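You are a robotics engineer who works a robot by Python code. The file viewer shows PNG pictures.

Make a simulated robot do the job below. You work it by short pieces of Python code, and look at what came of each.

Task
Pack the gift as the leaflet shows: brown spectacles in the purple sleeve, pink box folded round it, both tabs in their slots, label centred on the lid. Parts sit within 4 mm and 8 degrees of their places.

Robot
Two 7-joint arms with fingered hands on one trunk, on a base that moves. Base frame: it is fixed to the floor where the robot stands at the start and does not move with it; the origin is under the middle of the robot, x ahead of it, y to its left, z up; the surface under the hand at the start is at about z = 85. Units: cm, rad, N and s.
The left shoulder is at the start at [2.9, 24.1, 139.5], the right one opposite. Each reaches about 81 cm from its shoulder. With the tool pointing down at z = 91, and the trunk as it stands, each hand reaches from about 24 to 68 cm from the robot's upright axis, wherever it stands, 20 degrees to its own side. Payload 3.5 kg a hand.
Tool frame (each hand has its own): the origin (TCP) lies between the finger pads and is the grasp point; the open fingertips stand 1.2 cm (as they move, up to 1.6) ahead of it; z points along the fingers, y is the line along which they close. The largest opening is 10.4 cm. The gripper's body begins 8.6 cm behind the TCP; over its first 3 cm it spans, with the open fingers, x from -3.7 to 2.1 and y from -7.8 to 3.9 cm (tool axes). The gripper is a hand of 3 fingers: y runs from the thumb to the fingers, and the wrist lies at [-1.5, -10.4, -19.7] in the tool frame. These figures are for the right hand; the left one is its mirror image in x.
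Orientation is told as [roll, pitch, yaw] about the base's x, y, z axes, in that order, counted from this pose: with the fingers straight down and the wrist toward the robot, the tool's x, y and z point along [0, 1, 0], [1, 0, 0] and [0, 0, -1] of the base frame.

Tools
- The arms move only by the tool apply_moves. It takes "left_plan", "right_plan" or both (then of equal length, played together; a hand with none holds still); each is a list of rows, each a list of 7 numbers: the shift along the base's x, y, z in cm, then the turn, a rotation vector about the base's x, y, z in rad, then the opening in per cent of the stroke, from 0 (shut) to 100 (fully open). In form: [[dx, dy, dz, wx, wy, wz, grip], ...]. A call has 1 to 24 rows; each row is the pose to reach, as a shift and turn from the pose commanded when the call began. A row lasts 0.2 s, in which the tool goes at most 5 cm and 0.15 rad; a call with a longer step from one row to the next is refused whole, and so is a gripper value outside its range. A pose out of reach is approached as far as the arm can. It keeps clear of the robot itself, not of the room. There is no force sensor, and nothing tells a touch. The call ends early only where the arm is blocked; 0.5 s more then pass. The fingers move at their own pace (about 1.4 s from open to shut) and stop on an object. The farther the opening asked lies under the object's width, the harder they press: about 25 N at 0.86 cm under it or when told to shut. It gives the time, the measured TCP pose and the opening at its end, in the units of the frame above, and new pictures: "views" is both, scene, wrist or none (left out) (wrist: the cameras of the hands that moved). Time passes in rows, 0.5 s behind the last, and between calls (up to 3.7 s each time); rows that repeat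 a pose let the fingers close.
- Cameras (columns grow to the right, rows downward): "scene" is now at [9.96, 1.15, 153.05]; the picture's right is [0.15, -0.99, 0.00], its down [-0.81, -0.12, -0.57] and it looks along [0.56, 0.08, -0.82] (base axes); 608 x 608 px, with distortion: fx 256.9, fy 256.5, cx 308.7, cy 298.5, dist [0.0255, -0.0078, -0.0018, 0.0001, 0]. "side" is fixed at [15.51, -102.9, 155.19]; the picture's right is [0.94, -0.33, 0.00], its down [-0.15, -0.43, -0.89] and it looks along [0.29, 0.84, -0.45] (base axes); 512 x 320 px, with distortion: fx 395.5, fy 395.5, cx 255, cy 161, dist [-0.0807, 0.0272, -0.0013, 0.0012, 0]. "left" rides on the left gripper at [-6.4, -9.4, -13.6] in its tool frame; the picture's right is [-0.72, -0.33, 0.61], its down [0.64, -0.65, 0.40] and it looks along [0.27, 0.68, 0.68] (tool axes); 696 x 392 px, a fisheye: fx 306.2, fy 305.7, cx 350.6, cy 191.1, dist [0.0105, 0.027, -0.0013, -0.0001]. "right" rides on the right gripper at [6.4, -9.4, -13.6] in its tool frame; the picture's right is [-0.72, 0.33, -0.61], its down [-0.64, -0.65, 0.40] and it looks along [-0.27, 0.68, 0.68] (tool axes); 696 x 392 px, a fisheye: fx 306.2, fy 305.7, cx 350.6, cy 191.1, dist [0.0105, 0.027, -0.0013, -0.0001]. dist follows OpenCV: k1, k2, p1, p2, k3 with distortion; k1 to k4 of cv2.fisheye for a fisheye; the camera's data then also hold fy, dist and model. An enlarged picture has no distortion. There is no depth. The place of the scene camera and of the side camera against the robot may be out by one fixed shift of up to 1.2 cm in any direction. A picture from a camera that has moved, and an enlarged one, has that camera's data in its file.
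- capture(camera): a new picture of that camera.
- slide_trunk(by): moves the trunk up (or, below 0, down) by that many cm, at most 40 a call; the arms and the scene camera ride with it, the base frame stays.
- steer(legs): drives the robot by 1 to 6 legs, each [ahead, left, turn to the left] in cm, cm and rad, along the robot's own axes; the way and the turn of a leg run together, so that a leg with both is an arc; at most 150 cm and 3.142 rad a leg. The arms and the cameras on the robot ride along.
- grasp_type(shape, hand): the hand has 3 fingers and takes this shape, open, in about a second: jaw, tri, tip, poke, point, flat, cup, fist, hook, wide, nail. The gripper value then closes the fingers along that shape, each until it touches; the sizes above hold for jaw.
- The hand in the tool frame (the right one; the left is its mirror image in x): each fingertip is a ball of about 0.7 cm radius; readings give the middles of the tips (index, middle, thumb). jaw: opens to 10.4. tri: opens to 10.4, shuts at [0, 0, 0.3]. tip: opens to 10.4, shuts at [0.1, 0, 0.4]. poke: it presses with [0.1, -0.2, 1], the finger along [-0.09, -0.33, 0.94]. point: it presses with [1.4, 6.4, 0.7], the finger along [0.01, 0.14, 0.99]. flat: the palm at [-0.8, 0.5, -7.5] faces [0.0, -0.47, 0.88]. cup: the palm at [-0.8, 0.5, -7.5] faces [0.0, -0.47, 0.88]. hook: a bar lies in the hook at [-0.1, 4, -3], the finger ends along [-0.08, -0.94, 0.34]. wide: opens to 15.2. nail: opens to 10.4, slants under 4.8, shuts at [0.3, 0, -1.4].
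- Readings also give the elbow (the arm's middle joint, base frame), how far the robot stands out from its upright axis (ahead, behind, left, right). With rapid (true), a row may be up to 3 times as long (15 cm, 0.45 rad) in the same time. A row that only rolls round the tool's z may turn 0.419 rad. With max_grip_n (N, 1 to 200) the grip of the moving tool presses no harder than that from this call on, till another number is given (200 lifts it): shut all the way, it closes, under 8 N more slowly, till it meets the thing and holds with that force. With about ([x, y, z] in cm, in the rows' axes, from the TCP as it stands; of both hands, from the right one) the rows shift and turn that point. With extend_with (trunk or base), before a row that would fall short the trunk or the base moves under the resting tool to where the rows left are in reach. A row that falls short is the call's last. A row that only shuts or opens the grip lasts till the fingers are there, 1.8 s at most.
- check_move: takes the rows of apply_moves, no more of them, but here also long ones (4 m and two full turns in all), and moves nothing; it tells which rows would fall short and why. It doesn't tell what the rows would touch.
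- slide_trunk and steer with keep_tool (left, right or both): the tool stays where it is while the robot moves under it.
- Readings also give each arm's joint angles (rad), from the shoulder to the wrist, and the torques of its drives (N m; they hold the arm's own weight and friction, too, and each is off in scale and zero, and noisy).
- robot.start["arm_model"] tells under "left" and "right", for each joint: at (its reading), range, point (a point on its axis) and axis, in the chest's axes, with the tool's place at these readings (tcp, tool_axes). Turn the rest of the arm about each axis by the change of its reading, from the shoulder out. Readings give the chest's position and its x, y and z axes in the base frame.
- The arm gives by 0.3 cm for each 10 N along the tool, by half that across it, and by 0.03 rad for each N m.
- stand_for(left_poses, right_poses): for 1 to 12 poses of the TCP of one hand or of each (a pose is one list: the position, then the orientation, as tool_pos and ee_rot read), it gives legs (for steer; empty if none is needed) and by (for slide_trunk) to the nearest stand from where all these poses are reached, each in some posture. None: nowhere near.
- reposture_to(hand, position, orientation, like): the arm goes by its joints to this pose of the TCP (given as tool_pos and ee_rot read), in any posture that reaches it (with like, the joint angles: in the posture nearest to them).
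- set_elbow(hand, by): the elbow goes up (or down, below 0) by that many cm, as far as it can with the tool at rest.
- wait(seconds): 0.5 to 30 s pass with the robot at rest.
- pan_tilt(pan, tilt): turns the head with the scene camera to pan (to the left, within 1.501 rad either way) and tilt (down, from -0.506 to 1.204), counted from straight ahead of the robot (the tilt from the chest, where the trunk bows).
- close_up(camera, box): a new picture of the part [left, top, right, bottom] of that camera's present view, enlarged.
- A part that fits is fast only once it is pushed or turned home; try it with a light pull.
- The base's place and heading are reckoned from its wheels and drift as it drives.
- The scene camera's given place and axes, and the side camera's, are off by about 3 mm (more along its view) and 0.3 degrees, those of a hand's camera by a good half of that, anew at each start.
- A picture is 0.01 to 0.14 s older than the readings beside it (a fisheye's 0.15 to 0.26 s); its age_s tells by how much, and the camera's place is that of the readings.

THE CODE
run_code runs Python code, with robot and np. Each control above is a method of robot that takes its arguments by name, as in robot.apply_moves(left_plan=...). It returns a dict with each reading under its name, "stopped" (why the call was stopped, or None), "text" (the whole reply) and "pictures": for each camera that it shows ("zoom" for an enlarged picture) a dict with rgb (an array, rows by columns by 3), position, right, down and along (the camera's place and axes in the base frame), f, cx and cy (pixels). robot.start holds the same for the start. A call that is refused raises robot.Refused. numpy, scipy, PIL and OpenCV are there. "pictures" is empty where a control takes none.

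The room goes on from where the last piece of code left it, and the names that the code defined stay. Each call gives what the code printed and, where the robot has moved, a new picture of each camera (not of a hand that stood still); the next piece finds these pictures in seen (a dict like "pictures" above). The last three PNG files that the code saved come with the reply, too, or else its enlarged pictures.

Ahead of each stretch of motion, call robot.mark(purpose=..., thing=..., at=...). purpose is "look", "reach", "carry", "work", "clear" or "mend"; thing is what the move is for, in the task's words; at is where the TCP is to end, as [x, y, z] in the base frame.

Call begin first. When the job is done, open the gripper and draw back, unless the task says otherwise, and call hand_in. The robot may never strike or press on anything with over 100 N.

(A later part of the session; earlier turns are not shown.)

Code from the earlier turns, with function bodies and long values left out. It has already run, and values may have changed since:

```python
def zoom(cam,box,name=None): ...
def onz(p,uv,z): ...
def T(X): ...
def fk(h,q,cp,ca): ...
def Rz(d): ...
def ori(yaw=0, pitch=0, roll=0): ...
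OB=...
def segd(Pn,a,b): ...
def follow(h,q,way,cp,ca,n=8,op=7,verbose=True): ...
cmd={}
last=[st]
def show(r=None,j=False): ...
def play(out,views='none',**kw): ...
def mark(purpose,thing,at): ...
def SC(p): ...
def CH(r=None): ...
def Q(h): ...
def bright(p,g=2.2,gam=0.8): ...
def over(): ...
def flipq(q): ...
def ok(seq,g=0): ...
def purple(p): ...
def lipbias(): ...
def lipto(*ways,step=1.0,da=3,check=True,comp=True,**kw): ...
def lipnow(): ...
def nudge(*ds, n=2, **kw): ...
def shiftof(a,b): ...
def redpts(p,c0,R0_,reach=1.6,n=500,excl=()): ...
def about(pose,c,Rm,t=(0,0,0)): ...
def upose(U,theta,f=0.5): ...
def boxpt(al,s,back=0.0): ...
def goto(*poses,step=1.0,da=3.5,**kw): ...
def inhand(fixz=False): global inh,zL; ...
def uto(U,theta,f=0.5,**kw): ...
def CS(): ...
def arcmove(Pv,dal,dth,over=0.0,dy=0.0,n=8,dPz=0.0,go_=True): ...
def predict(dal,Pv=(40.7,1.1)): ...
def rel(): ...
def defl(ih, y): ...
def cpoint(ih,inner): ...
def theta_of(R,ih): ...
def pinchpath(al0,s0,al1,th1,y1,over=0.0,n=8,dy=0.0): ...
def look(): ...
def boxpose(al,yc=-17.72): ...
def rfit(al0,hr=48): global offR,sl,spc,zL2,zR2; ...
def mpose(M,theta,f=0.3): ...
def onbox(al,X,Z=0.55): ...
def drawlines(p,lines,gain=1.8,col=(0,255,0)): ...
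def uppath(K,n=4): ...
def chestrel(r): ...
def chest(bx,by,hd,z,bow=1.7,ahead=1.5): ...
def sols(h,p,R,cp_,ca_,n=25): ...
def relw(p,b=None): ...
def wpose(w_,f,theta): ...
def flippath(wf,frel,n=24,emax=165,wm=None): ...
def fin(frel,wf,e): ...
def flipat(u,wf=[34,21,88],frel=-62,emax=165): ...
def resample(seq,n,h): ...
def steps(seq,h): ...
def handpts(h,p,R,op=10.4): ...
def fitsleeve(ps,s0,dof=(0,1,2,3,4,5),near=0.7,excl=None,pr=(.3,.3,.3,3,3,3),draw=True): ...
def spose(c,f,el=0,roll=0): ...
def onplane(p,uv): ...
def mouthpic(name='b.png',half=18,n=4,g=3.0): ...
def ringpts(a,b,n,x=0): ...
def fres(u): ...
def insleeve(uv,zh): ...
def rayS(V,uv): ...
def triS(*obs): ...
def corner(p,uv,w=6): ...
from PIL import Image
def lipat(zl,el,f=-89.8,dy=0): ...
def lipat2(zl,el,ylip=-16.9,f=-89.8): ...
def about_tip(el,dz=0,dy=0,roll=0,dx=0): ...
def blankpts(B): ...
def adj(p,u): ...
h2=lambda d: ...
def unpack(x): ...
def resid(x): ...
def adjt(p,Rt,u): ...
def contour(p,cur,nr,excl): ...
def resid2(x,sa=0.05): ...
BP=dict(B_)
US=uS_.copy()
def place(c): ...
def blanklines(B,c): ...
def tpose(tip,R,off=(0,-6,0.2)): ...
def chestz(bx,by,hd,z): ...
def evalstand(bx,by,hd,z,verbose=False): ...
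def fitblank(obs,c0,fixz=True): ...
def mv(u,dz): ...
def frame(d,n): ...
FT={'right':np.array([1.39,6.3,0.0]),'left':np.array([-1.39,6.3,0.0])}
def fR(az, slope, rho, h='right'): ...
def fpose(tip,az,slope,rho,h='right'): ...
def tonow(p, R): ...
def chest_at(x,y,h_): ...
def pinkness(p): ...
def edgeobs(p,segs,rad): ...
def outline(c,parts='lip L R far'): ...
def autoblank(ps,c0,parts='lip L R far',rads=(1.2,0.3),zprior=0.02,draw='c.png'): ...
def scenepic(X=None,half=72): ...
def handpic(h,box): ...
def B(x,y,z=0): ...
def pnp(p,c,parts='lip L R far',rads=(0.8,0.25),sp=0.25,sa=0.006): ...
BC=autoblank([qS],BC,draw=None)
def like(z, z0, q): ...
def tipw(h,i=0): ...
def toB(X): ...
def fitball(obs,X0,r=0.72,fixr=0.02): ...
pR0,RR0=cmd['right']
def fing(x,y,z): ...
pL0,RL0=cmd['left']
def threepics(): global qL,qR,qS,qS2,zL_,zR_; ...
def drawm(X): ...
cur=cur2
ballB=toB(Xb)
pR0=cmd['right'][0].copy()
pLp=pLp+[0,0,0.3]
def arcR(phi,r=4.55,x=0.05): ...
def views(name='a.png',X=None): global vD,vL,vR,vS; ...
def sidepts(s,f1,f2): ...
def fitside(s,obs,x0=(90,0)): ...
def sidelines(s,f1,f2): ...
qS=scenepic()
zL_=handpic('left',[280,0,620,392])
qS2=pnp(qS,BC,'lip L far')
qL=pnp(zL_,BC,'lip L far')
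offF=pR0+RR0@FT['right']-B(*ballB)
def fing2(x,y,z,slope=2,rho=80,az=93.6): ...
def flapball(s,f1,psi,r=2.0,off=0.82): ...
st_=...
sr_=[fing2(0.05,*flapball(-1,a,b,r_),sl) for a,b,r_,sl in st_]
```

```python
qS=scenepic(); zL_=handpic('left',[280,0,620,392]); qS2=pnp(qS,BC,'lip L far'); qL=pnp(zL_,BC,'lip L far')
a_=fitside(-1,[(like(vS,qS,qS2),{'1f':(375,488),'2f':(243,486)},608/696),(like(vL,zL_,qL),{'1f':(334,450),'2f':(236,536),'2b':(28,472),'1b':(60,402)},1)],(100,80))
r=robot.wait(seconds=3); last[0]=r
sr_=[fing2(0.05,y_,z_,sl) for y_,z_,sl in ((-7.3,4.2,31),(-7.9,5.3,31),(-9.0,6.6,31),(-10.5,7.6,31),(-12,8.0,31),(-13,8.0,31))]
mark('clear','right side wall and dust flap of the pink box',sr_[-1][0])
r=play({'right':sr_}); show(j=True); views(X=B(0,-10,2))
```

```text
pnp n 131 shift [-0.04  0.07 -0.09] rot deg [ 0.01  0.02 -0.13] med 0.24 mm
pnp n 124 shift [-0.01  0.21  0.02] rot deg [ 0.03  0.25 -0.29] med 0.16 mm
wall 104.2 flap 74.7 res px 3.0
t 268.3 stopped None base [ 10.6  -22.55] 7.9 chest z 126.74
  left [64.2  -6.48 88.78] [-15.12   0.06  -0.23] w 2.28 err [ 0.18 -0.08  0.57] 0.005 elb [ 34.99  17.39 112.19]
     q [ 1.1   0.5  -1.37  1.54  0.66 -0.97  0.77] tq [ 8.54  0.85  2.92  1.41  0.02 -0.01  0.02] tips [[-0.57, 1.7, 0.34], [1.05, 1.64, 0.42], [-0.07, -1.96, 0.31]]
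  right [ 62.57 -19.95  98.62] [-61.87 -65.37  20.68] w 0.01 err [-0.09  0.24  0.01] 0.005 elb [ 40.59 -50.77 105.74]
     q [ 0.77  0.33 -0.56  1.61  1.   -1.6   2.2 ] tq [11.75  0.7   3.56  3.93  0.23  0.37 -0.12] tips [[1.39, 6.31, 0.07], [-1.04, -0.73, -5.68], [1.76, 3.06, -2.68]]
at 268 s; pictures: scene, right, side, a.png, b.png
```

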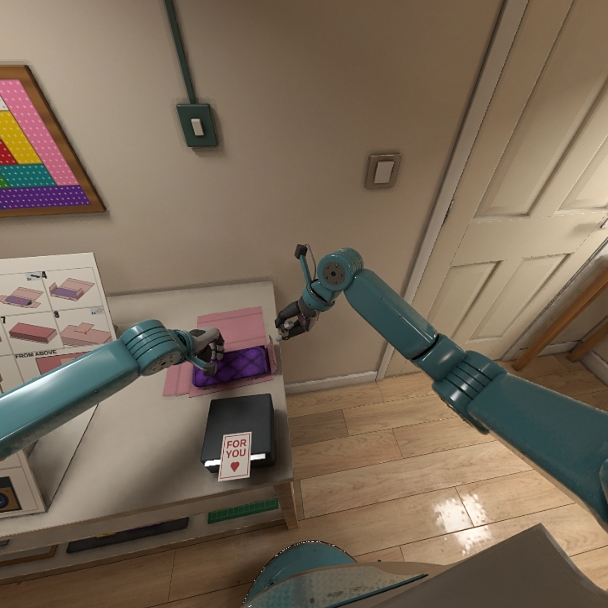

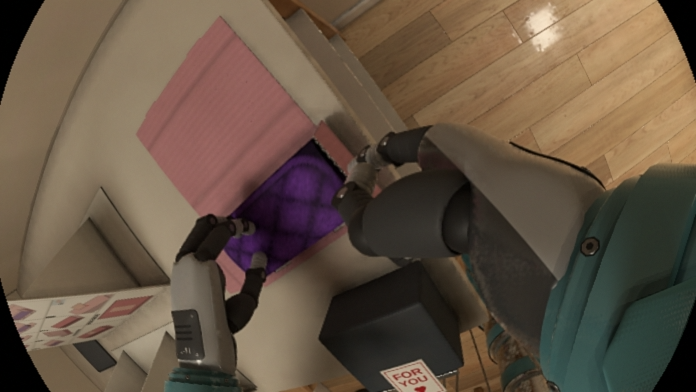

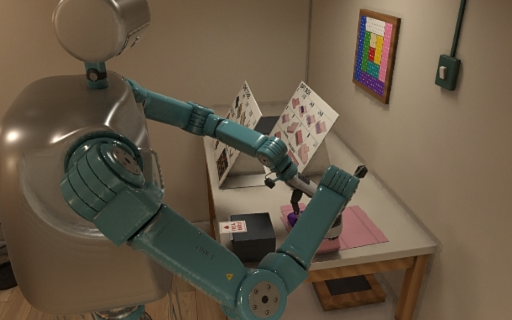

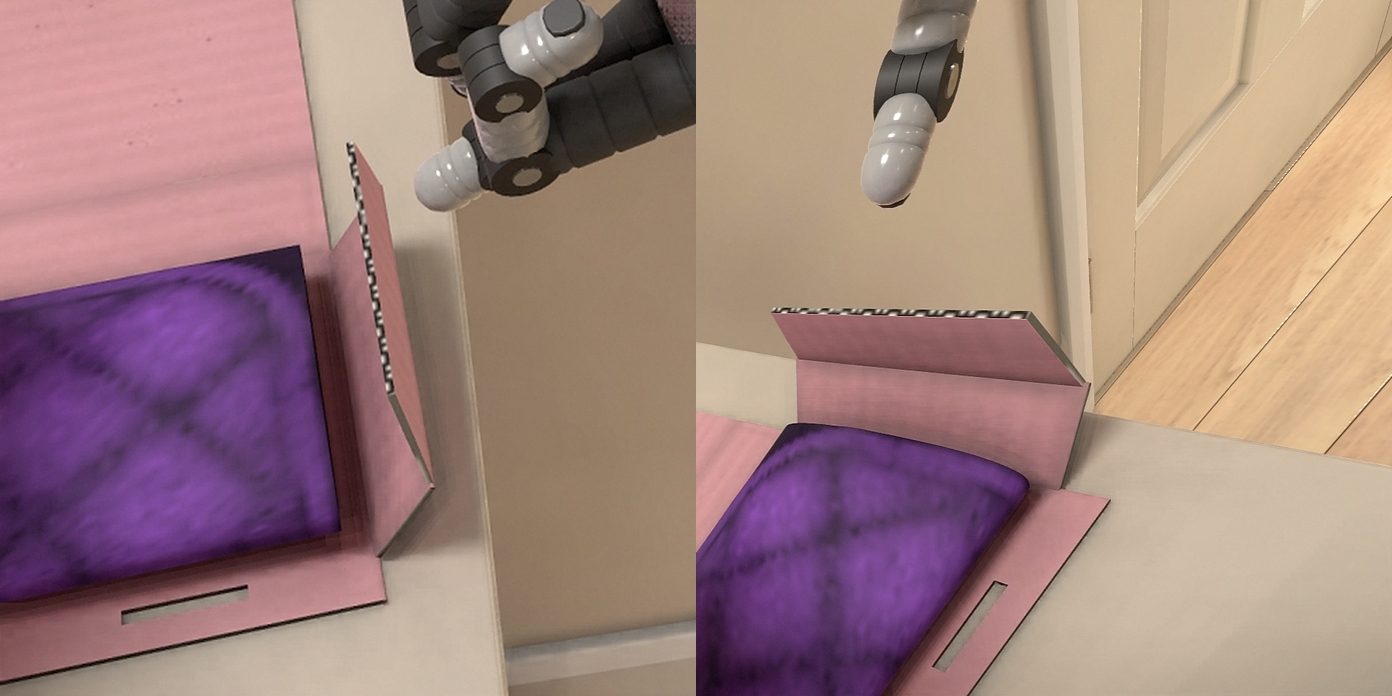

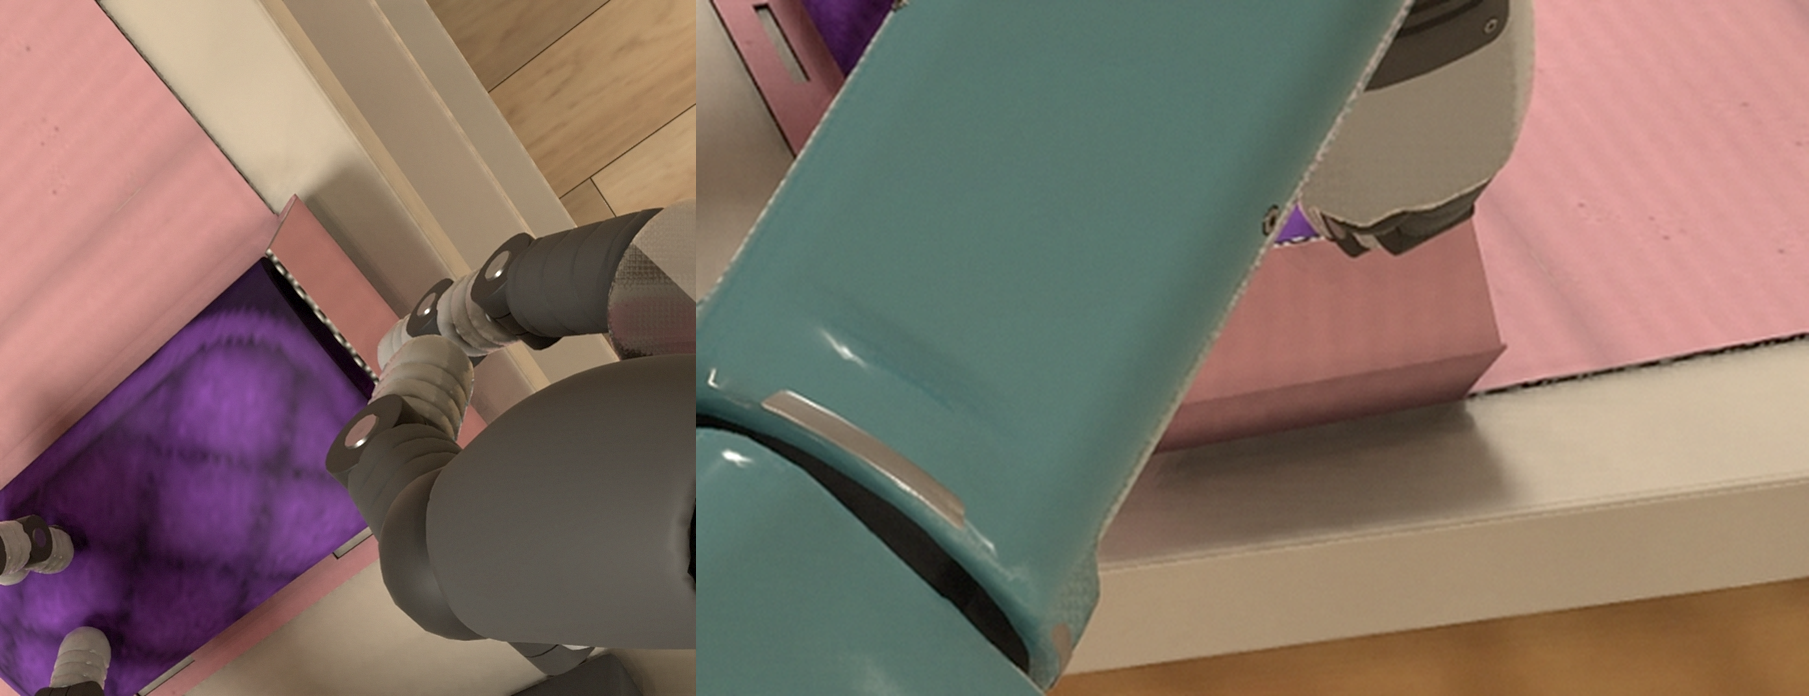

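```python
qS=scenepic(); zL_=handpic('left',[280,0,620,392]); qS2=pnp(qS,BC,'lip L far'); qL=pnp(zL_,BC,'lip L far')
a_=fitside(-1,[(like(vS,qS,qS2),{'1f':(432,487),'2f':(391,392),'2b':(349,144),'1b':(381,186)},608/696),(like(vL,zL_,qL),{'1f':(392,385),'2f':(331,314),'2b':(77,310),'1b':(102,358)},1)],(55,45))
print({k_:toB(v) for k_,v in sidepts(-1,*a_).items()})
```

```text
pnp n 145 shift [-0.04  0.05 -0.08] rot deg [-0.    0.02 -0.12] med 0.22 mm
pnp n 123 shift [0.02 0.2  0.04] rot deg [-0.01  0.22 -0.28] med 0.15 mm
wall 57.6 flap 43.3 res px 4.0
{'0f': array([-4.68, -9.72, -0.09]), '0b': array([ 4.68, -9.72, -0.09]), '1f': array([ -4.68, -11.3 ,   2.4 ]), '1b': array([  4.68, -11.3 ,   2.4 ]), '2f': array([ -3.88, -10.74,   5.32]), '2b': array([  3.88, -10.74,   5.32])}
at 268 s; pictures: 975_zoom.png, 976_zoom.png
```

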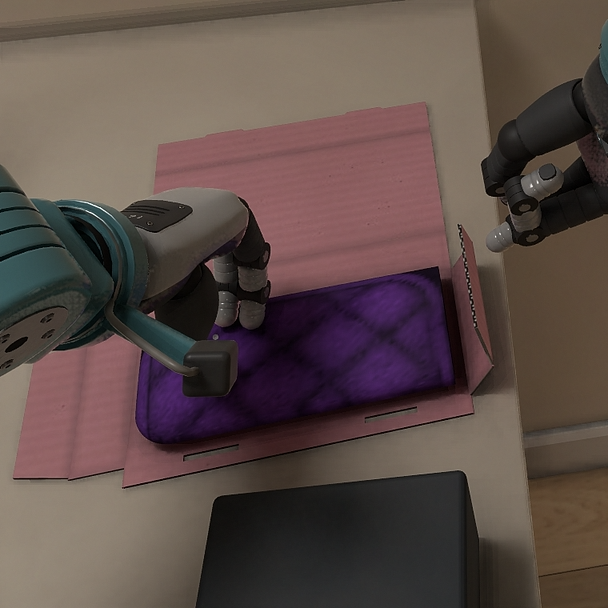

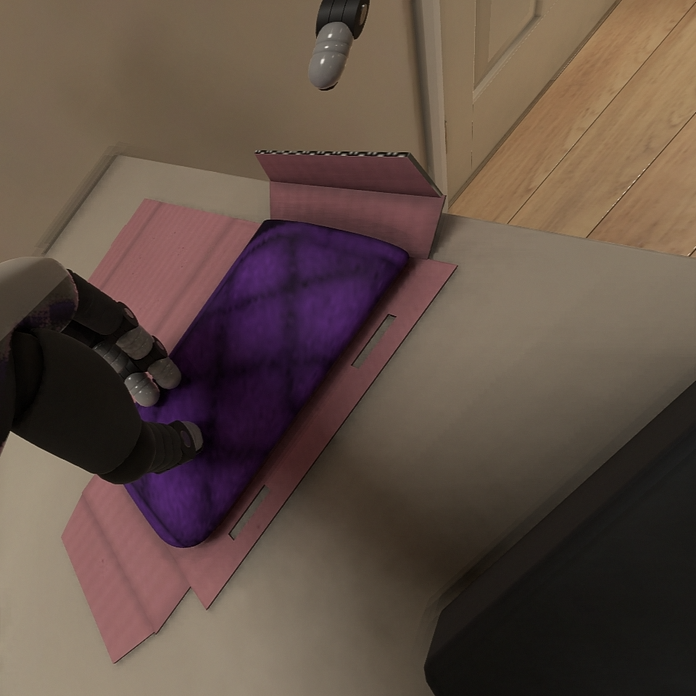

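```python
pts_=[(-13.0,6.6,32,78),(-12.7,5.3,33,75),(-11.9,4.75,34,72),(-10.7,4.8,36,68),(-9.4,4.85,38,64),(-8.3,4.65,40,60),(-7.55,4.2,42,56),(-7.2,3.7,44,52),(-7.1,3.3,45,50),(-7.1,3.0,45,50)]
sr_=[fing2(-0.1,y_,z_,sl,rh) for y_,z_,sl,rh in pts_]
cp,ca=CH(); follow('right',Q('right'),[sr_[-1][:2]],cp,ca)
mark('work','right side wall and dust flap of the pink box (fold in and hold)',sr_[-1][0])
r=play({'right':sr_}); show(j=True); views(X=B(0,-8,2))
```

```text
right [ 59.41 -14.62  91.41] [ 0.73  0.29 -0.87  1.67  0.62 -1.38  1.98] err 0.00 elb [ 39.04 -49.09 104.  ] clr 2.6 ('ttip', 'disp')
t 270.8 stopped None base [ 10.6  -22.55] 7.9 chest z 126.75
  left [64.15 -6.46 88.81] [-15.12   0.17  -0.11] w 2.17 err [ 0.12 -0.07  0.6 ] 0.004 elb [ 34.99  17.39 112.19]
     q [ 1.1   0.5  -1.37  1.53  0.66 -0.97  0.76] tq [ 8.83  0.53  2.7   1.59  0.29 -0.09 -0.05] tips [[-0.57, 1.7, 0.34], [1.13, 1.73, 0.4], [0.02, -1.81, 0.33]]
  right [ 59.54 -14.63  91.84] [-31.11 -38.56  35.87] w 9.6 err [ 0.13 -0.    0.43] 0.018 elb [ 39.16 -48.59 104.03]
     q [ 0.72  0.28 -0.87  1.68  0.6  -1.39  1.98] tq [ 6.95 -0.2   1.16  1.82  0.29 -0.1  -0.02] tips [[1.51, 5.91, 0.03], [-1.04, -0.73, -5.68], [1.76, 3.06, -2.68]]
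at 271 s; pictures: scene, right, side, a.png, b.png
```

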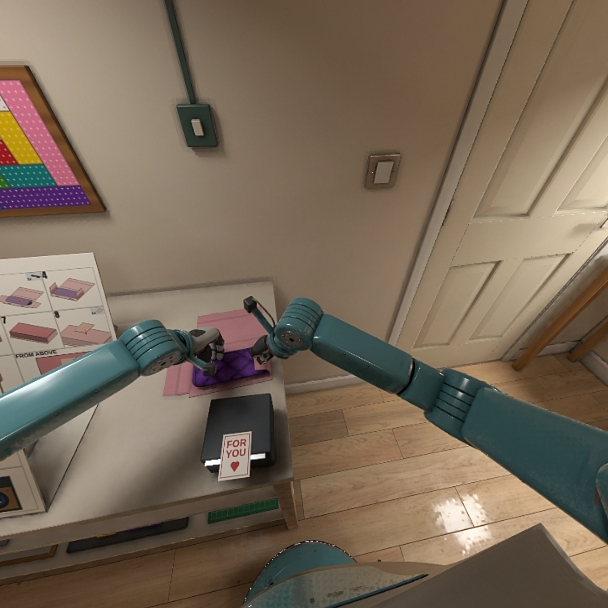

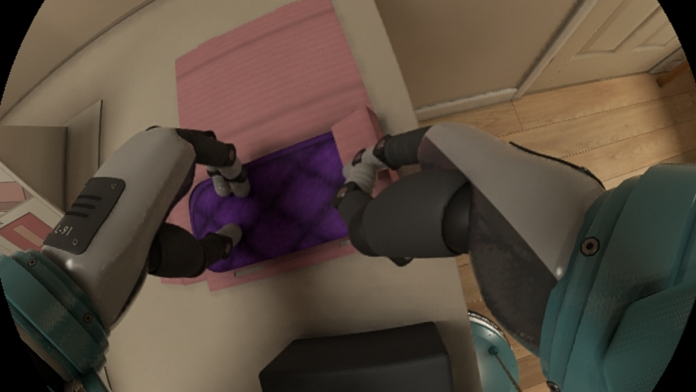

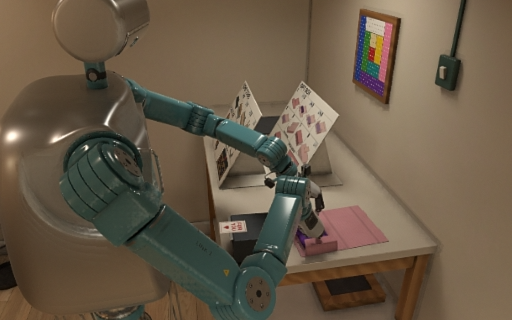

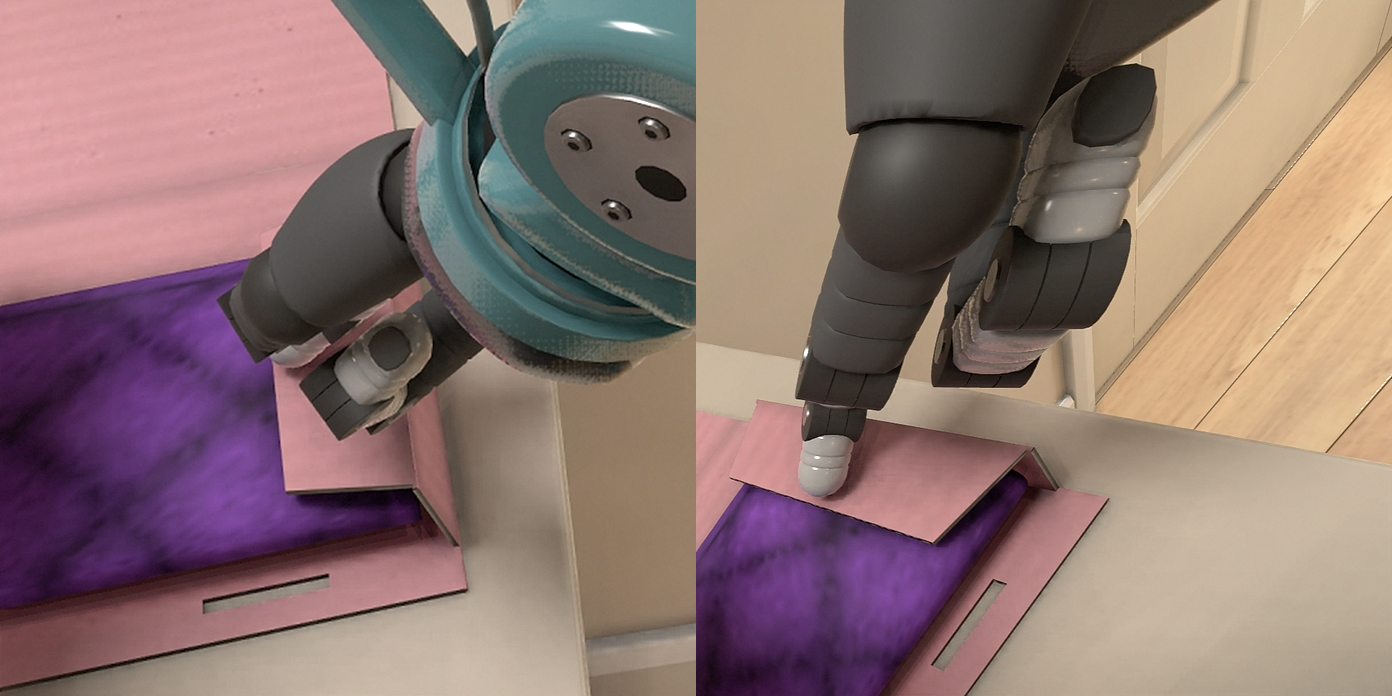

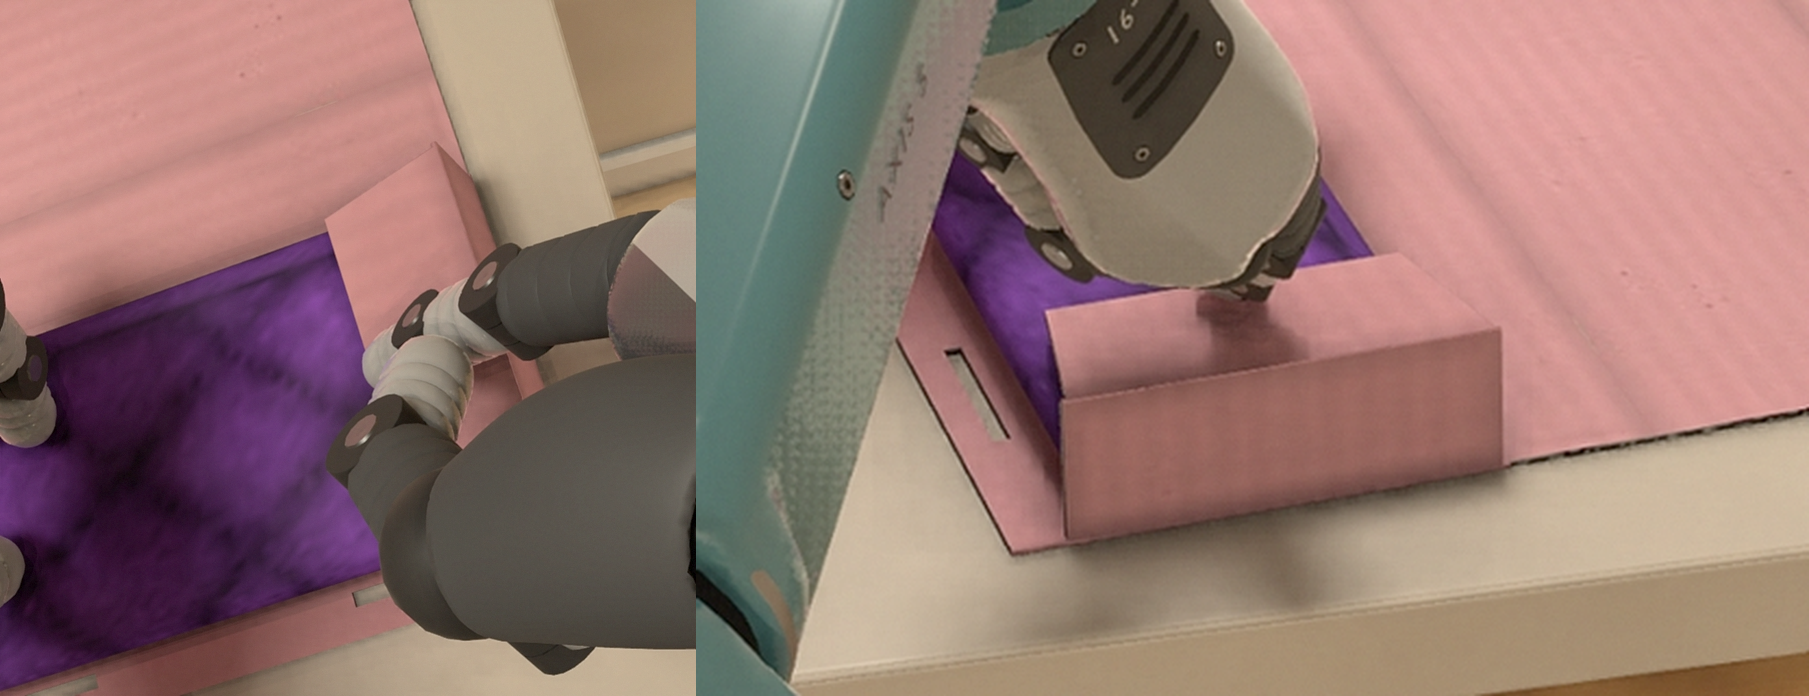

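```python
ps_=adj(SC(robot.capture(camera='scene')['pictures']['scene']),US)
z=adj(SC(zoom('scene',[0,380,150,530])),US); Image.fromarray(bright(z,1.3)).save('a.png')
print(T(onz(ps_,(46,511),84.8)),T(onz(ps_,(97,403),84.9)),T(onz(ps_,(128,378),84.8)))
cp,ca=CH()
def npose(x,y,z,yaw,pitch,roll=0,off=(0,-3.1,-1.43)): return tpose(B(x,y,z),ori(yaw,pitch,roll),off)
for yaw_,pit_,x_ in ((-60,6,-1),(-45,6,-1),(-35,6,-1),(-45,6,2),(-60,3,2),(-45,15,0)):
    P_,R_=npose(x_,16.8,0.7,yaw_,pit_); q=follow('left',Q('left'),[(P_,R_)],cp,ca,op=4.8); _,_,pts,_=fk('left',q,cp,ca)
    print('    ',yaw_,pit_,x_,'wrist',pts[5],'axis dist to cone',round(min(segd(OB['cone'],pts[3],pts[5]),99),1),'to gift',round(segd(OB['gift'],pts[3],pts[5]),1))
```

```text
[41.05 20.83 84.8 ] [60.42 20.22 84.9 ] [66.04 15.54 84.8 ]
   left [64.11  4.56 84.56] [ 1.07  0.59 -1.28  0.97  1.93 -0.83 -1.19] err 0.00 elb [ 33.11  19.67 112.58] clr -2.2 ('fore', 'cone')
     -60 6 -1 wrist [ 59.2   16.1  103.08] axis dist to cone 3.3 to gift 14.4
   left [64.78  5.07 84.56] [ 1.07  0.67 -1.37  1.15  1.75 -0.6  -0.77] err 0.00 elb [ 31.79  21.55 113.17] clr -1.5 ('fore', 'cone')
     -45 6 -1 wrist [ 57.05  14.94 103.08] axis dist to cone 4.0 to gift 16.2
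   left [65.15  5.51 84.56] [ 1.1   0.7  -1.46  1.24  1.5  -0.48 -0.35] err 0.00 elb [ 31.41  22.37 113.86] clr -0.5 ('fore', 'cone')
     -35 6 -1 wrist [ 55.82  13.88 103.08] axis dist to cone 5.0 to gift 17.3
   left [67.78  5.26 84.56] [ 1.08  0.55 -1.29  0.93  1.8  -0.68 -0.91] err 0.00 elb [ 33.95  18.64 112.6 ] clr -1.4 ('fore', 'cone')
     -45 6 2 wrist [ 60.05  15.13 103.08] axis dist to cone 4.1 to gift 13.6
   left [67.08  4.8  84.39] [ 1.13  0.42 -1.25  0.67  1.9  -0.94 -1.28] err 0.00 elb [ 36.33  15.43 113.05] clr -0.7 ('fore', 'cone')
     -60 3 2 wrist [ 62.66  15.49 103.54] axis dist to cone 4.8 to gift 11.6
   left [65.87  5.04 85.08] [ 0.99  0.67 -1.26  1.11  1.98 -0.54 -1.07] err 0.00 elb [ 30.59  21.61 111.68] clr -3.0 ('fore', 'cone')
     -45 15 0 wrist [ 56.2   16.86 101.43] axis dist to cone 2.5 to gift 16.2
at 271 s; pictures: a.png
```

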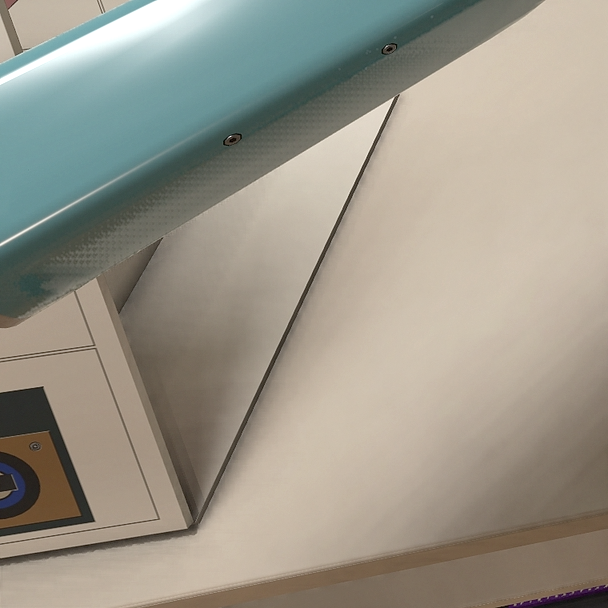

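```python
qS=scenepic(); zL_=handpic('left',[280,0,620,392]); qS2=pnp(qS,BC,'lip L far'); qL=pnp(zL_,BC,'lip L far')
a_=fitside(-1,[(like(vS,qS,qS2),{'1f':(414,488),'2f':(286,491)},608/696),(like(vL,zL_,qL),{'1f':(334,450),'2f':(237,541),'2b':(34,479),'1b':(60,402)},1)],(100,80))
mark('work','right side wall and dust flap of the pink box (set the creases)',cmd['right'][0])
r=robot.wait(seconds=20); last[0]=r
sr_=[fing2(-0.1,y_,z_,45,50) for y_,z_ in ((-7.15,3.6),(-7.4,4.4),(-8.0,5.5),(-9.0,6.8),(-10.3,7.8),(-11.6,8.3),(-12.6,8.5),(-13,8.5),(-13,8.5),(-13,8.5),(-13,8.5),(-13,8.5))]
RLd=ori(-5,0,0); pLd=B(0,11.6,2.3)
l1=(pLp+[0,0,1.6],RL0,22)
sl_=[(pLp,RL0,20)]*4+[(pLp+[0,0,0.7],RL0,20),l1]+[(l1[0]+(pLd-l1[0])*[u,u,w_],ori(-15+10*u,0,0),22+26*u) for u,w_ in ((0.15,-0.1),(0.45,-0.1),(0.75,0.05),(0.93,0.45),(1,0.8),(1,1))]
mark('reach','pink box blank (to slide it to the table end)',pLd)
r=play({'left':sl_,'right':sr_}); show(j=True)
qS=scenepic(); qS2=pnp(qS,BC,'lip L far'); vS=scenepic(B(0,-10,2),34); vR=handpic('right',[150,60,450,360]); 
f=lambda p:np.array(Image.fromarray(bright(p,1.5)).resize((int(p['rgb'].shape[1]*696/p['rgb'].shape[0]),696),Image.LANCZOS))
Image.fromarray(np.hstack([f(vS),f(vR)])).save('a.png')
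```

```text
pnp n 116 shift [-0.08  0.11 -0.13] rot deg [-0.03 -0.04 -0.12] med 0.24 mm
pnp n 124 shift [-0.    0.21  0.01] rot deg [ 0.02  0.19 -0.29] med 0.17 mm
wall 104.4 flap 80.5 res px 2.7
t 294.4 stopped None base [ 10.6  -22.55] 7.9 chest z 126.75
  left [63.79  2.16 87.36] [-5.27  0.06 -0.29] w 4.82 err [-0.04 -0.08  0.1 ] 0.007 elb [ 31.73  21.42 112.57]
     q [ 1.04  0.66 -1.33  1.56  0.62 -0.94  0.85] tq [12.68  1.69  5.92  2.27 -0.32  0.47  0.01] tips [[-0.62, 3.25, 0.42], [1.07, 3.21, 0.39], [0.02, -3.29, 0.29]]
  right [ 59.73 -20.41  96.86] [-31.34 -39.53  35.35] w 0.0 err [-0.05  0.1  -0.05] 0.007 elb [ 39.43 -53.96 105.82]
     q [ 0.75  0.44 -0.76  1.86  0.76 -1.51  1.97] tq [11.14  0.19  4.35  3.33 -0.16  0.47 -0.1 ] tips [[1.32, 6.33, -0.03], [-1.04, -0.73, -5.68], [1.76, 3.06, -2.68]]
pnp n 155 shift [0.06 0.16 0.29] rot deg [-0.1   0.25 -0.13] med 0.17 mm
at 294 s; pictures: scene, right, left, side, a.png
```

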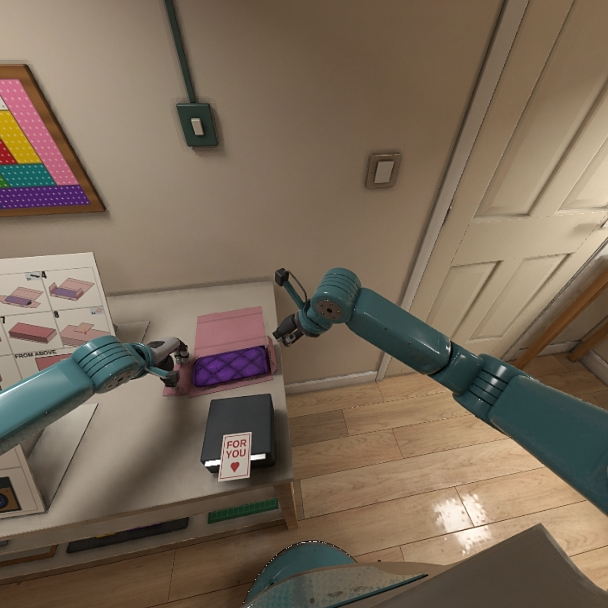

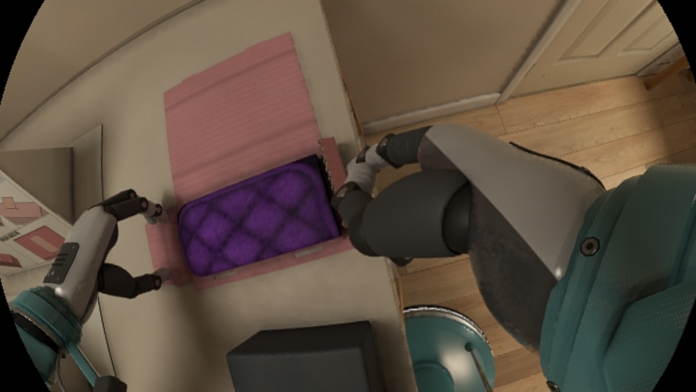

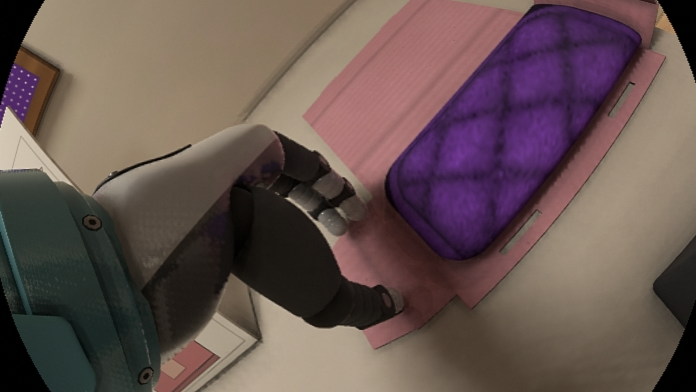

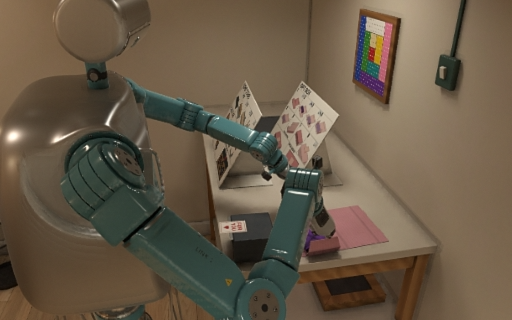

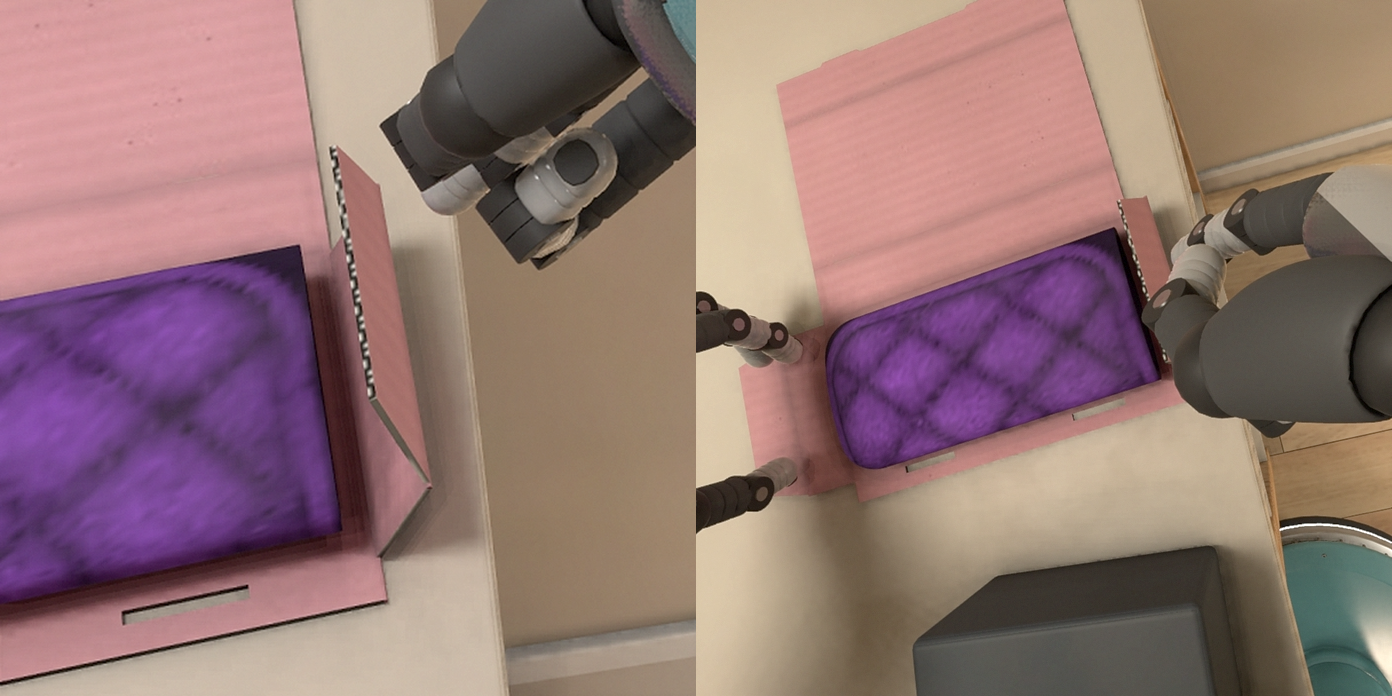

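```python
a_=fitside(-1,[(like(vS,qS,qS2),{'1f':(429,487),'2f':(372,398),'2b':(333,147),'1b':(379,186)},608/696)],(55,45))
print({k_:toB(v) for k_,v in sidepts(-1,*a_).items()})
zL_=handpic('left',[290,0,690,392]); qL=pnp(zL_,BC,'lip L far'); qR=pnp(vR,BC,'lip L far')
cur=fitsleeve([qS2,qL,qR],cur,near=0.35,excl=[[],[],[(440,200,696,420)]],draw=False)
def relsleeve(): 
    cs_=cur[0]+cur[1]@[-8.95,0,0]; print('sleeve rel',toB(cs_),'yaw %.1f'%(np.degrees(np.arctan2(cur[1][1,0],cur[1][0,0]))+90-BC[3]))
relsleeve()
print([toB(tipw('left',i)) for i in range(3)])
z=handpic('left',[300,150,420,330]); Image.fromarray(bright(z,1.6)).save('a.png')
z=handpic('right',[125,180,215,310]); Image.fromarray(bright(z,1.6)).save('b.png')
```

```text
wall 59.1 flap 49.0 res px 4.1
{'0f': array([-4.68, -9.72, -0.09]), '0b': array([ 4.68, -9.72, -0.09]), '1f': array([ -4.68, -11.24,   2.44]), '1b': array([  4.68, -11.24,   2.44]), '2f': array([ -3.88, -10.31,   5.27]), '2b': array([  3.88, -10.31,   5.27])}
pnp n 151 shift [ 0.21  0.59 -0.09] rot deg [-0.62  0.24 -0.53] med 0.20 mm
pnp n 138 shift [ 0.11 -0.02  0.09] rot deg [ 0.57  0.06 -0.09] med 0.25 mm
sleeve centre [64.31 -9.4  86.17] mouth [ 64.92 -18.33  86.19] yaw -86.1 elev 0.1 roll 2.0 res 0.61 mm [165, 95, 152]
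sleeve rel [-0.25 -0.04  1.21] yaw 0.2
[array([ 3.07, 10.41,  1.99]), array([ 3.3 , 12.08,  2.01]), array([-3.29, 12.05,  2.11])]
at 294 s; pictures: a.png, b.png
```

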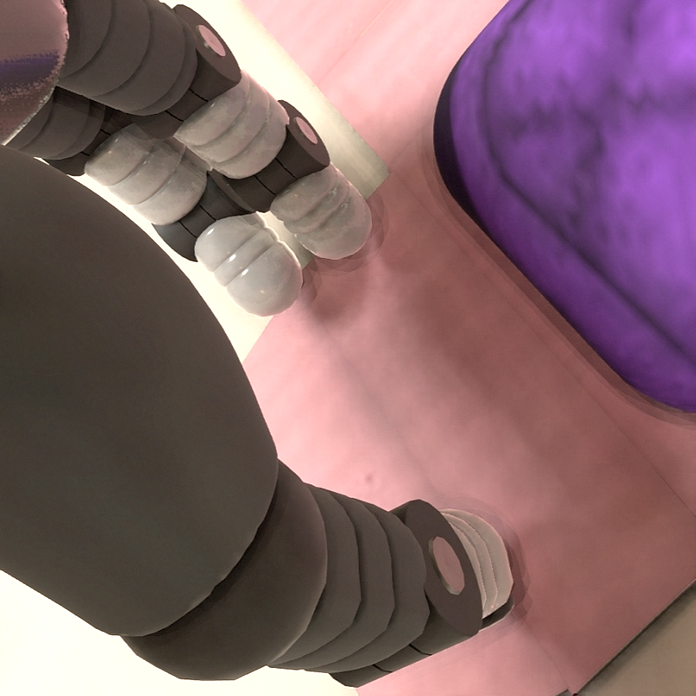

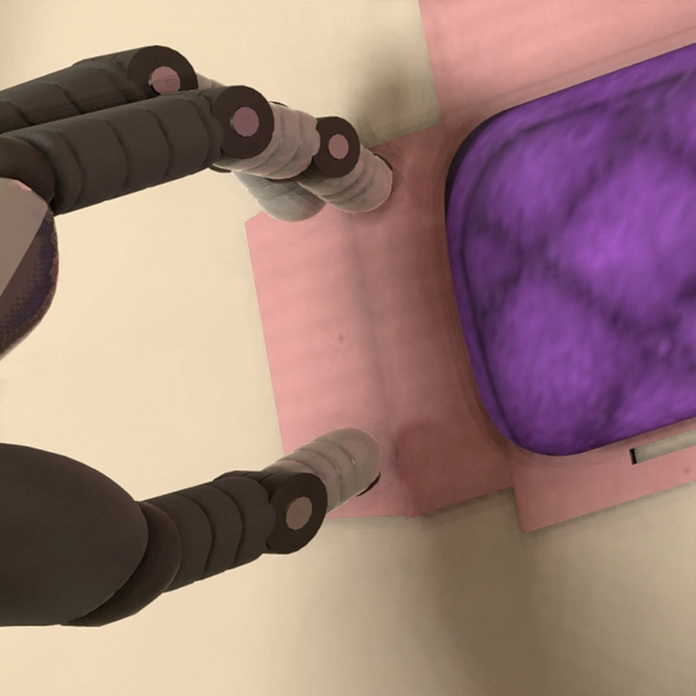

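```python
zl_=like(handpic('left',[300,150,420,330]),zL_,qL); zr2_=like(handpic('right',[125,180,215,310]),vR,qR)
Xm=fitball([(zl_,[(318,257),(345,258),(366,238),(371,215)]),(zr2_,[(392,185),(386,202),(365,212),(386,165)])],tipw('left',1)); print('kin',toB(tipw('left',1)))
Xi=fitball([(zl_,[(238,302),(262,317),(290,308),(303,285)]),(zr2_,[(322,208),(305,220),(285,220)])],tipw('left',0)); print('kin',toB(tipw('left',0)))
Xt=fitball([(zl_,[(513,585),(509,555),(500,530)]),(zr2_,[(381,455),(372,435),(352,428),(379,472)])],tipw('left',2)); print('kin',toB(tipw('left',2)))
print('table end',[T(onz(qS2,u,84.8)) for u in ((483,100),(497,250),(520,450))])
Image.fromarray(bright(qS2,1.3)).resize((1216,1216),Image.LANCZOS).save('a.png')
```

```text
ball [ 3.32 10.88  1.62] r 0.72 [ 0.    0.   -0.04 -0.03  0.01  0.05  0.    0.01  0.  ]
kin [ 3.3  12.08  2.01]
ball [ 3.64 12.59  1.54] r 0.71 [-0.03  0.02  0.01 -0.   -0.04  0.02 -0.   -0.02]
kin [ 3.07 10.41  1.99]
ball [-3.02 12.5   1.58] r 0.73 [ 0.01 -0.04  0.02 -0.02 -0.    0.01  0.04  0.01]
kin [-3.29 12.05  2.11]
table end [array([ 85.39, -22.02,  84.8 ]), array([ 71.03, -21.86,  84.8 ]), array([ 56.63, -21.94,  84.8 ])]
at 294 s; pictures: a.png
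```

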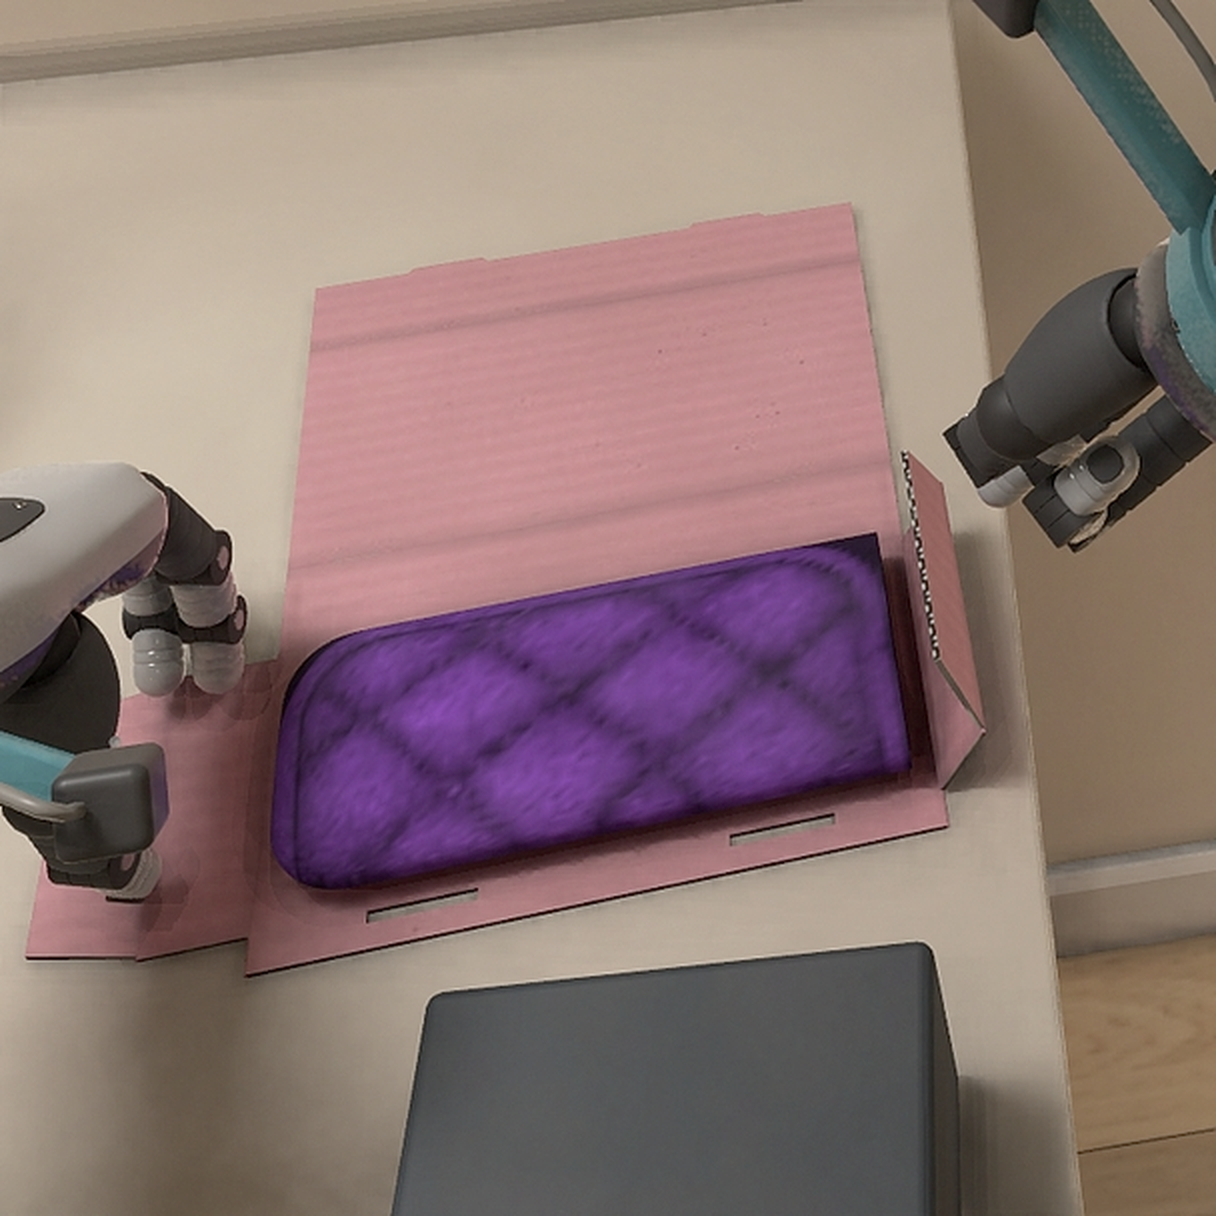

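```python
offL=np.array([0.3,0.48,-0.45])
pL0,RL0=cmd['left']; pL1=pL0+[0,0,-1.07]; pr0,Rr0=cmd['right']; BC0=BC.copy(); BC1=np.array([64.5,-14.1,BC[2],0.0])
def slid(p,R,u):
    dR=Rz(u*(BC1[3]-BC0[3])); return BC0[:3]+u*(BC1[:3]-BC0[:3])+dR@(p-BC0[:3]),dR@R
us=(0.05,0.18,0.36,0.56,0.75,0.9,0.98,1)
sl_=[(pL0+[0,0,-0.6],RL0,48),(pL0+[0,0,-0.95],RL0,48),(pL1,RL0,48)]+[slid(pL1,RL0,u)+(48,) for u in us]
sr_=[(pr0,Rr0,100)]*3+[(slid(pr0,Rr0,u)[0],Rr0,100) for u in us]
mark('work','pink box blank (slide it to the table end)',sl_[-1][0])
r=play({'left':sl_,'right':sr_}); show(j=True)
qS=scenepic(BC1[:3]+[4,0,0]); c1_=autoblank([qS],BC1,'lip L far',rads=(1.0,0.3))
```

```text
t 297.0 stopped None base [ 10.6  -22.55] 7.9 chest z 126.77
  left [64.54 -2.33 86.32] [-8.59 -0.    0.11] w 4.98 err [0.04 0.17 0.13] 0.002 elb [ 33.65  18.31 111.95]
     q [ 1.06  0.54 -1.37  1.49  0.6  -0.93  0.84] tq [10.04 -0.55  3.72  2.51  0.31  0.24  0.07] tips [[-0.62, 3.25, 0.42], [1.07, 3.21, 0.39], [0.02, -3.29, 0.29]]
  right [ 58.84 -24.86  96.83] [-31.34 -39.53  35.35] w 0.0 err [-0.18  0.08 -0.08] 0.007 elb [ 37.74 -57.29 106.14]
     q [ 0.68  0.56 -0.69  1.95  0.83 -1.5   1.93] tq [10.16  1.84  4.41  3.4  -0.11  0.4  -0.08] tips [[1.32, 6.33, -0.03], [-1.04, -0.73, -5.68], [1.76, 3.06, -2.68]]
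blank [ 64.81 -13.05  84.98   2.69] n [64] med res 0.09 mm
at 297 s; pictures: scene, right, left, side, c.png
```

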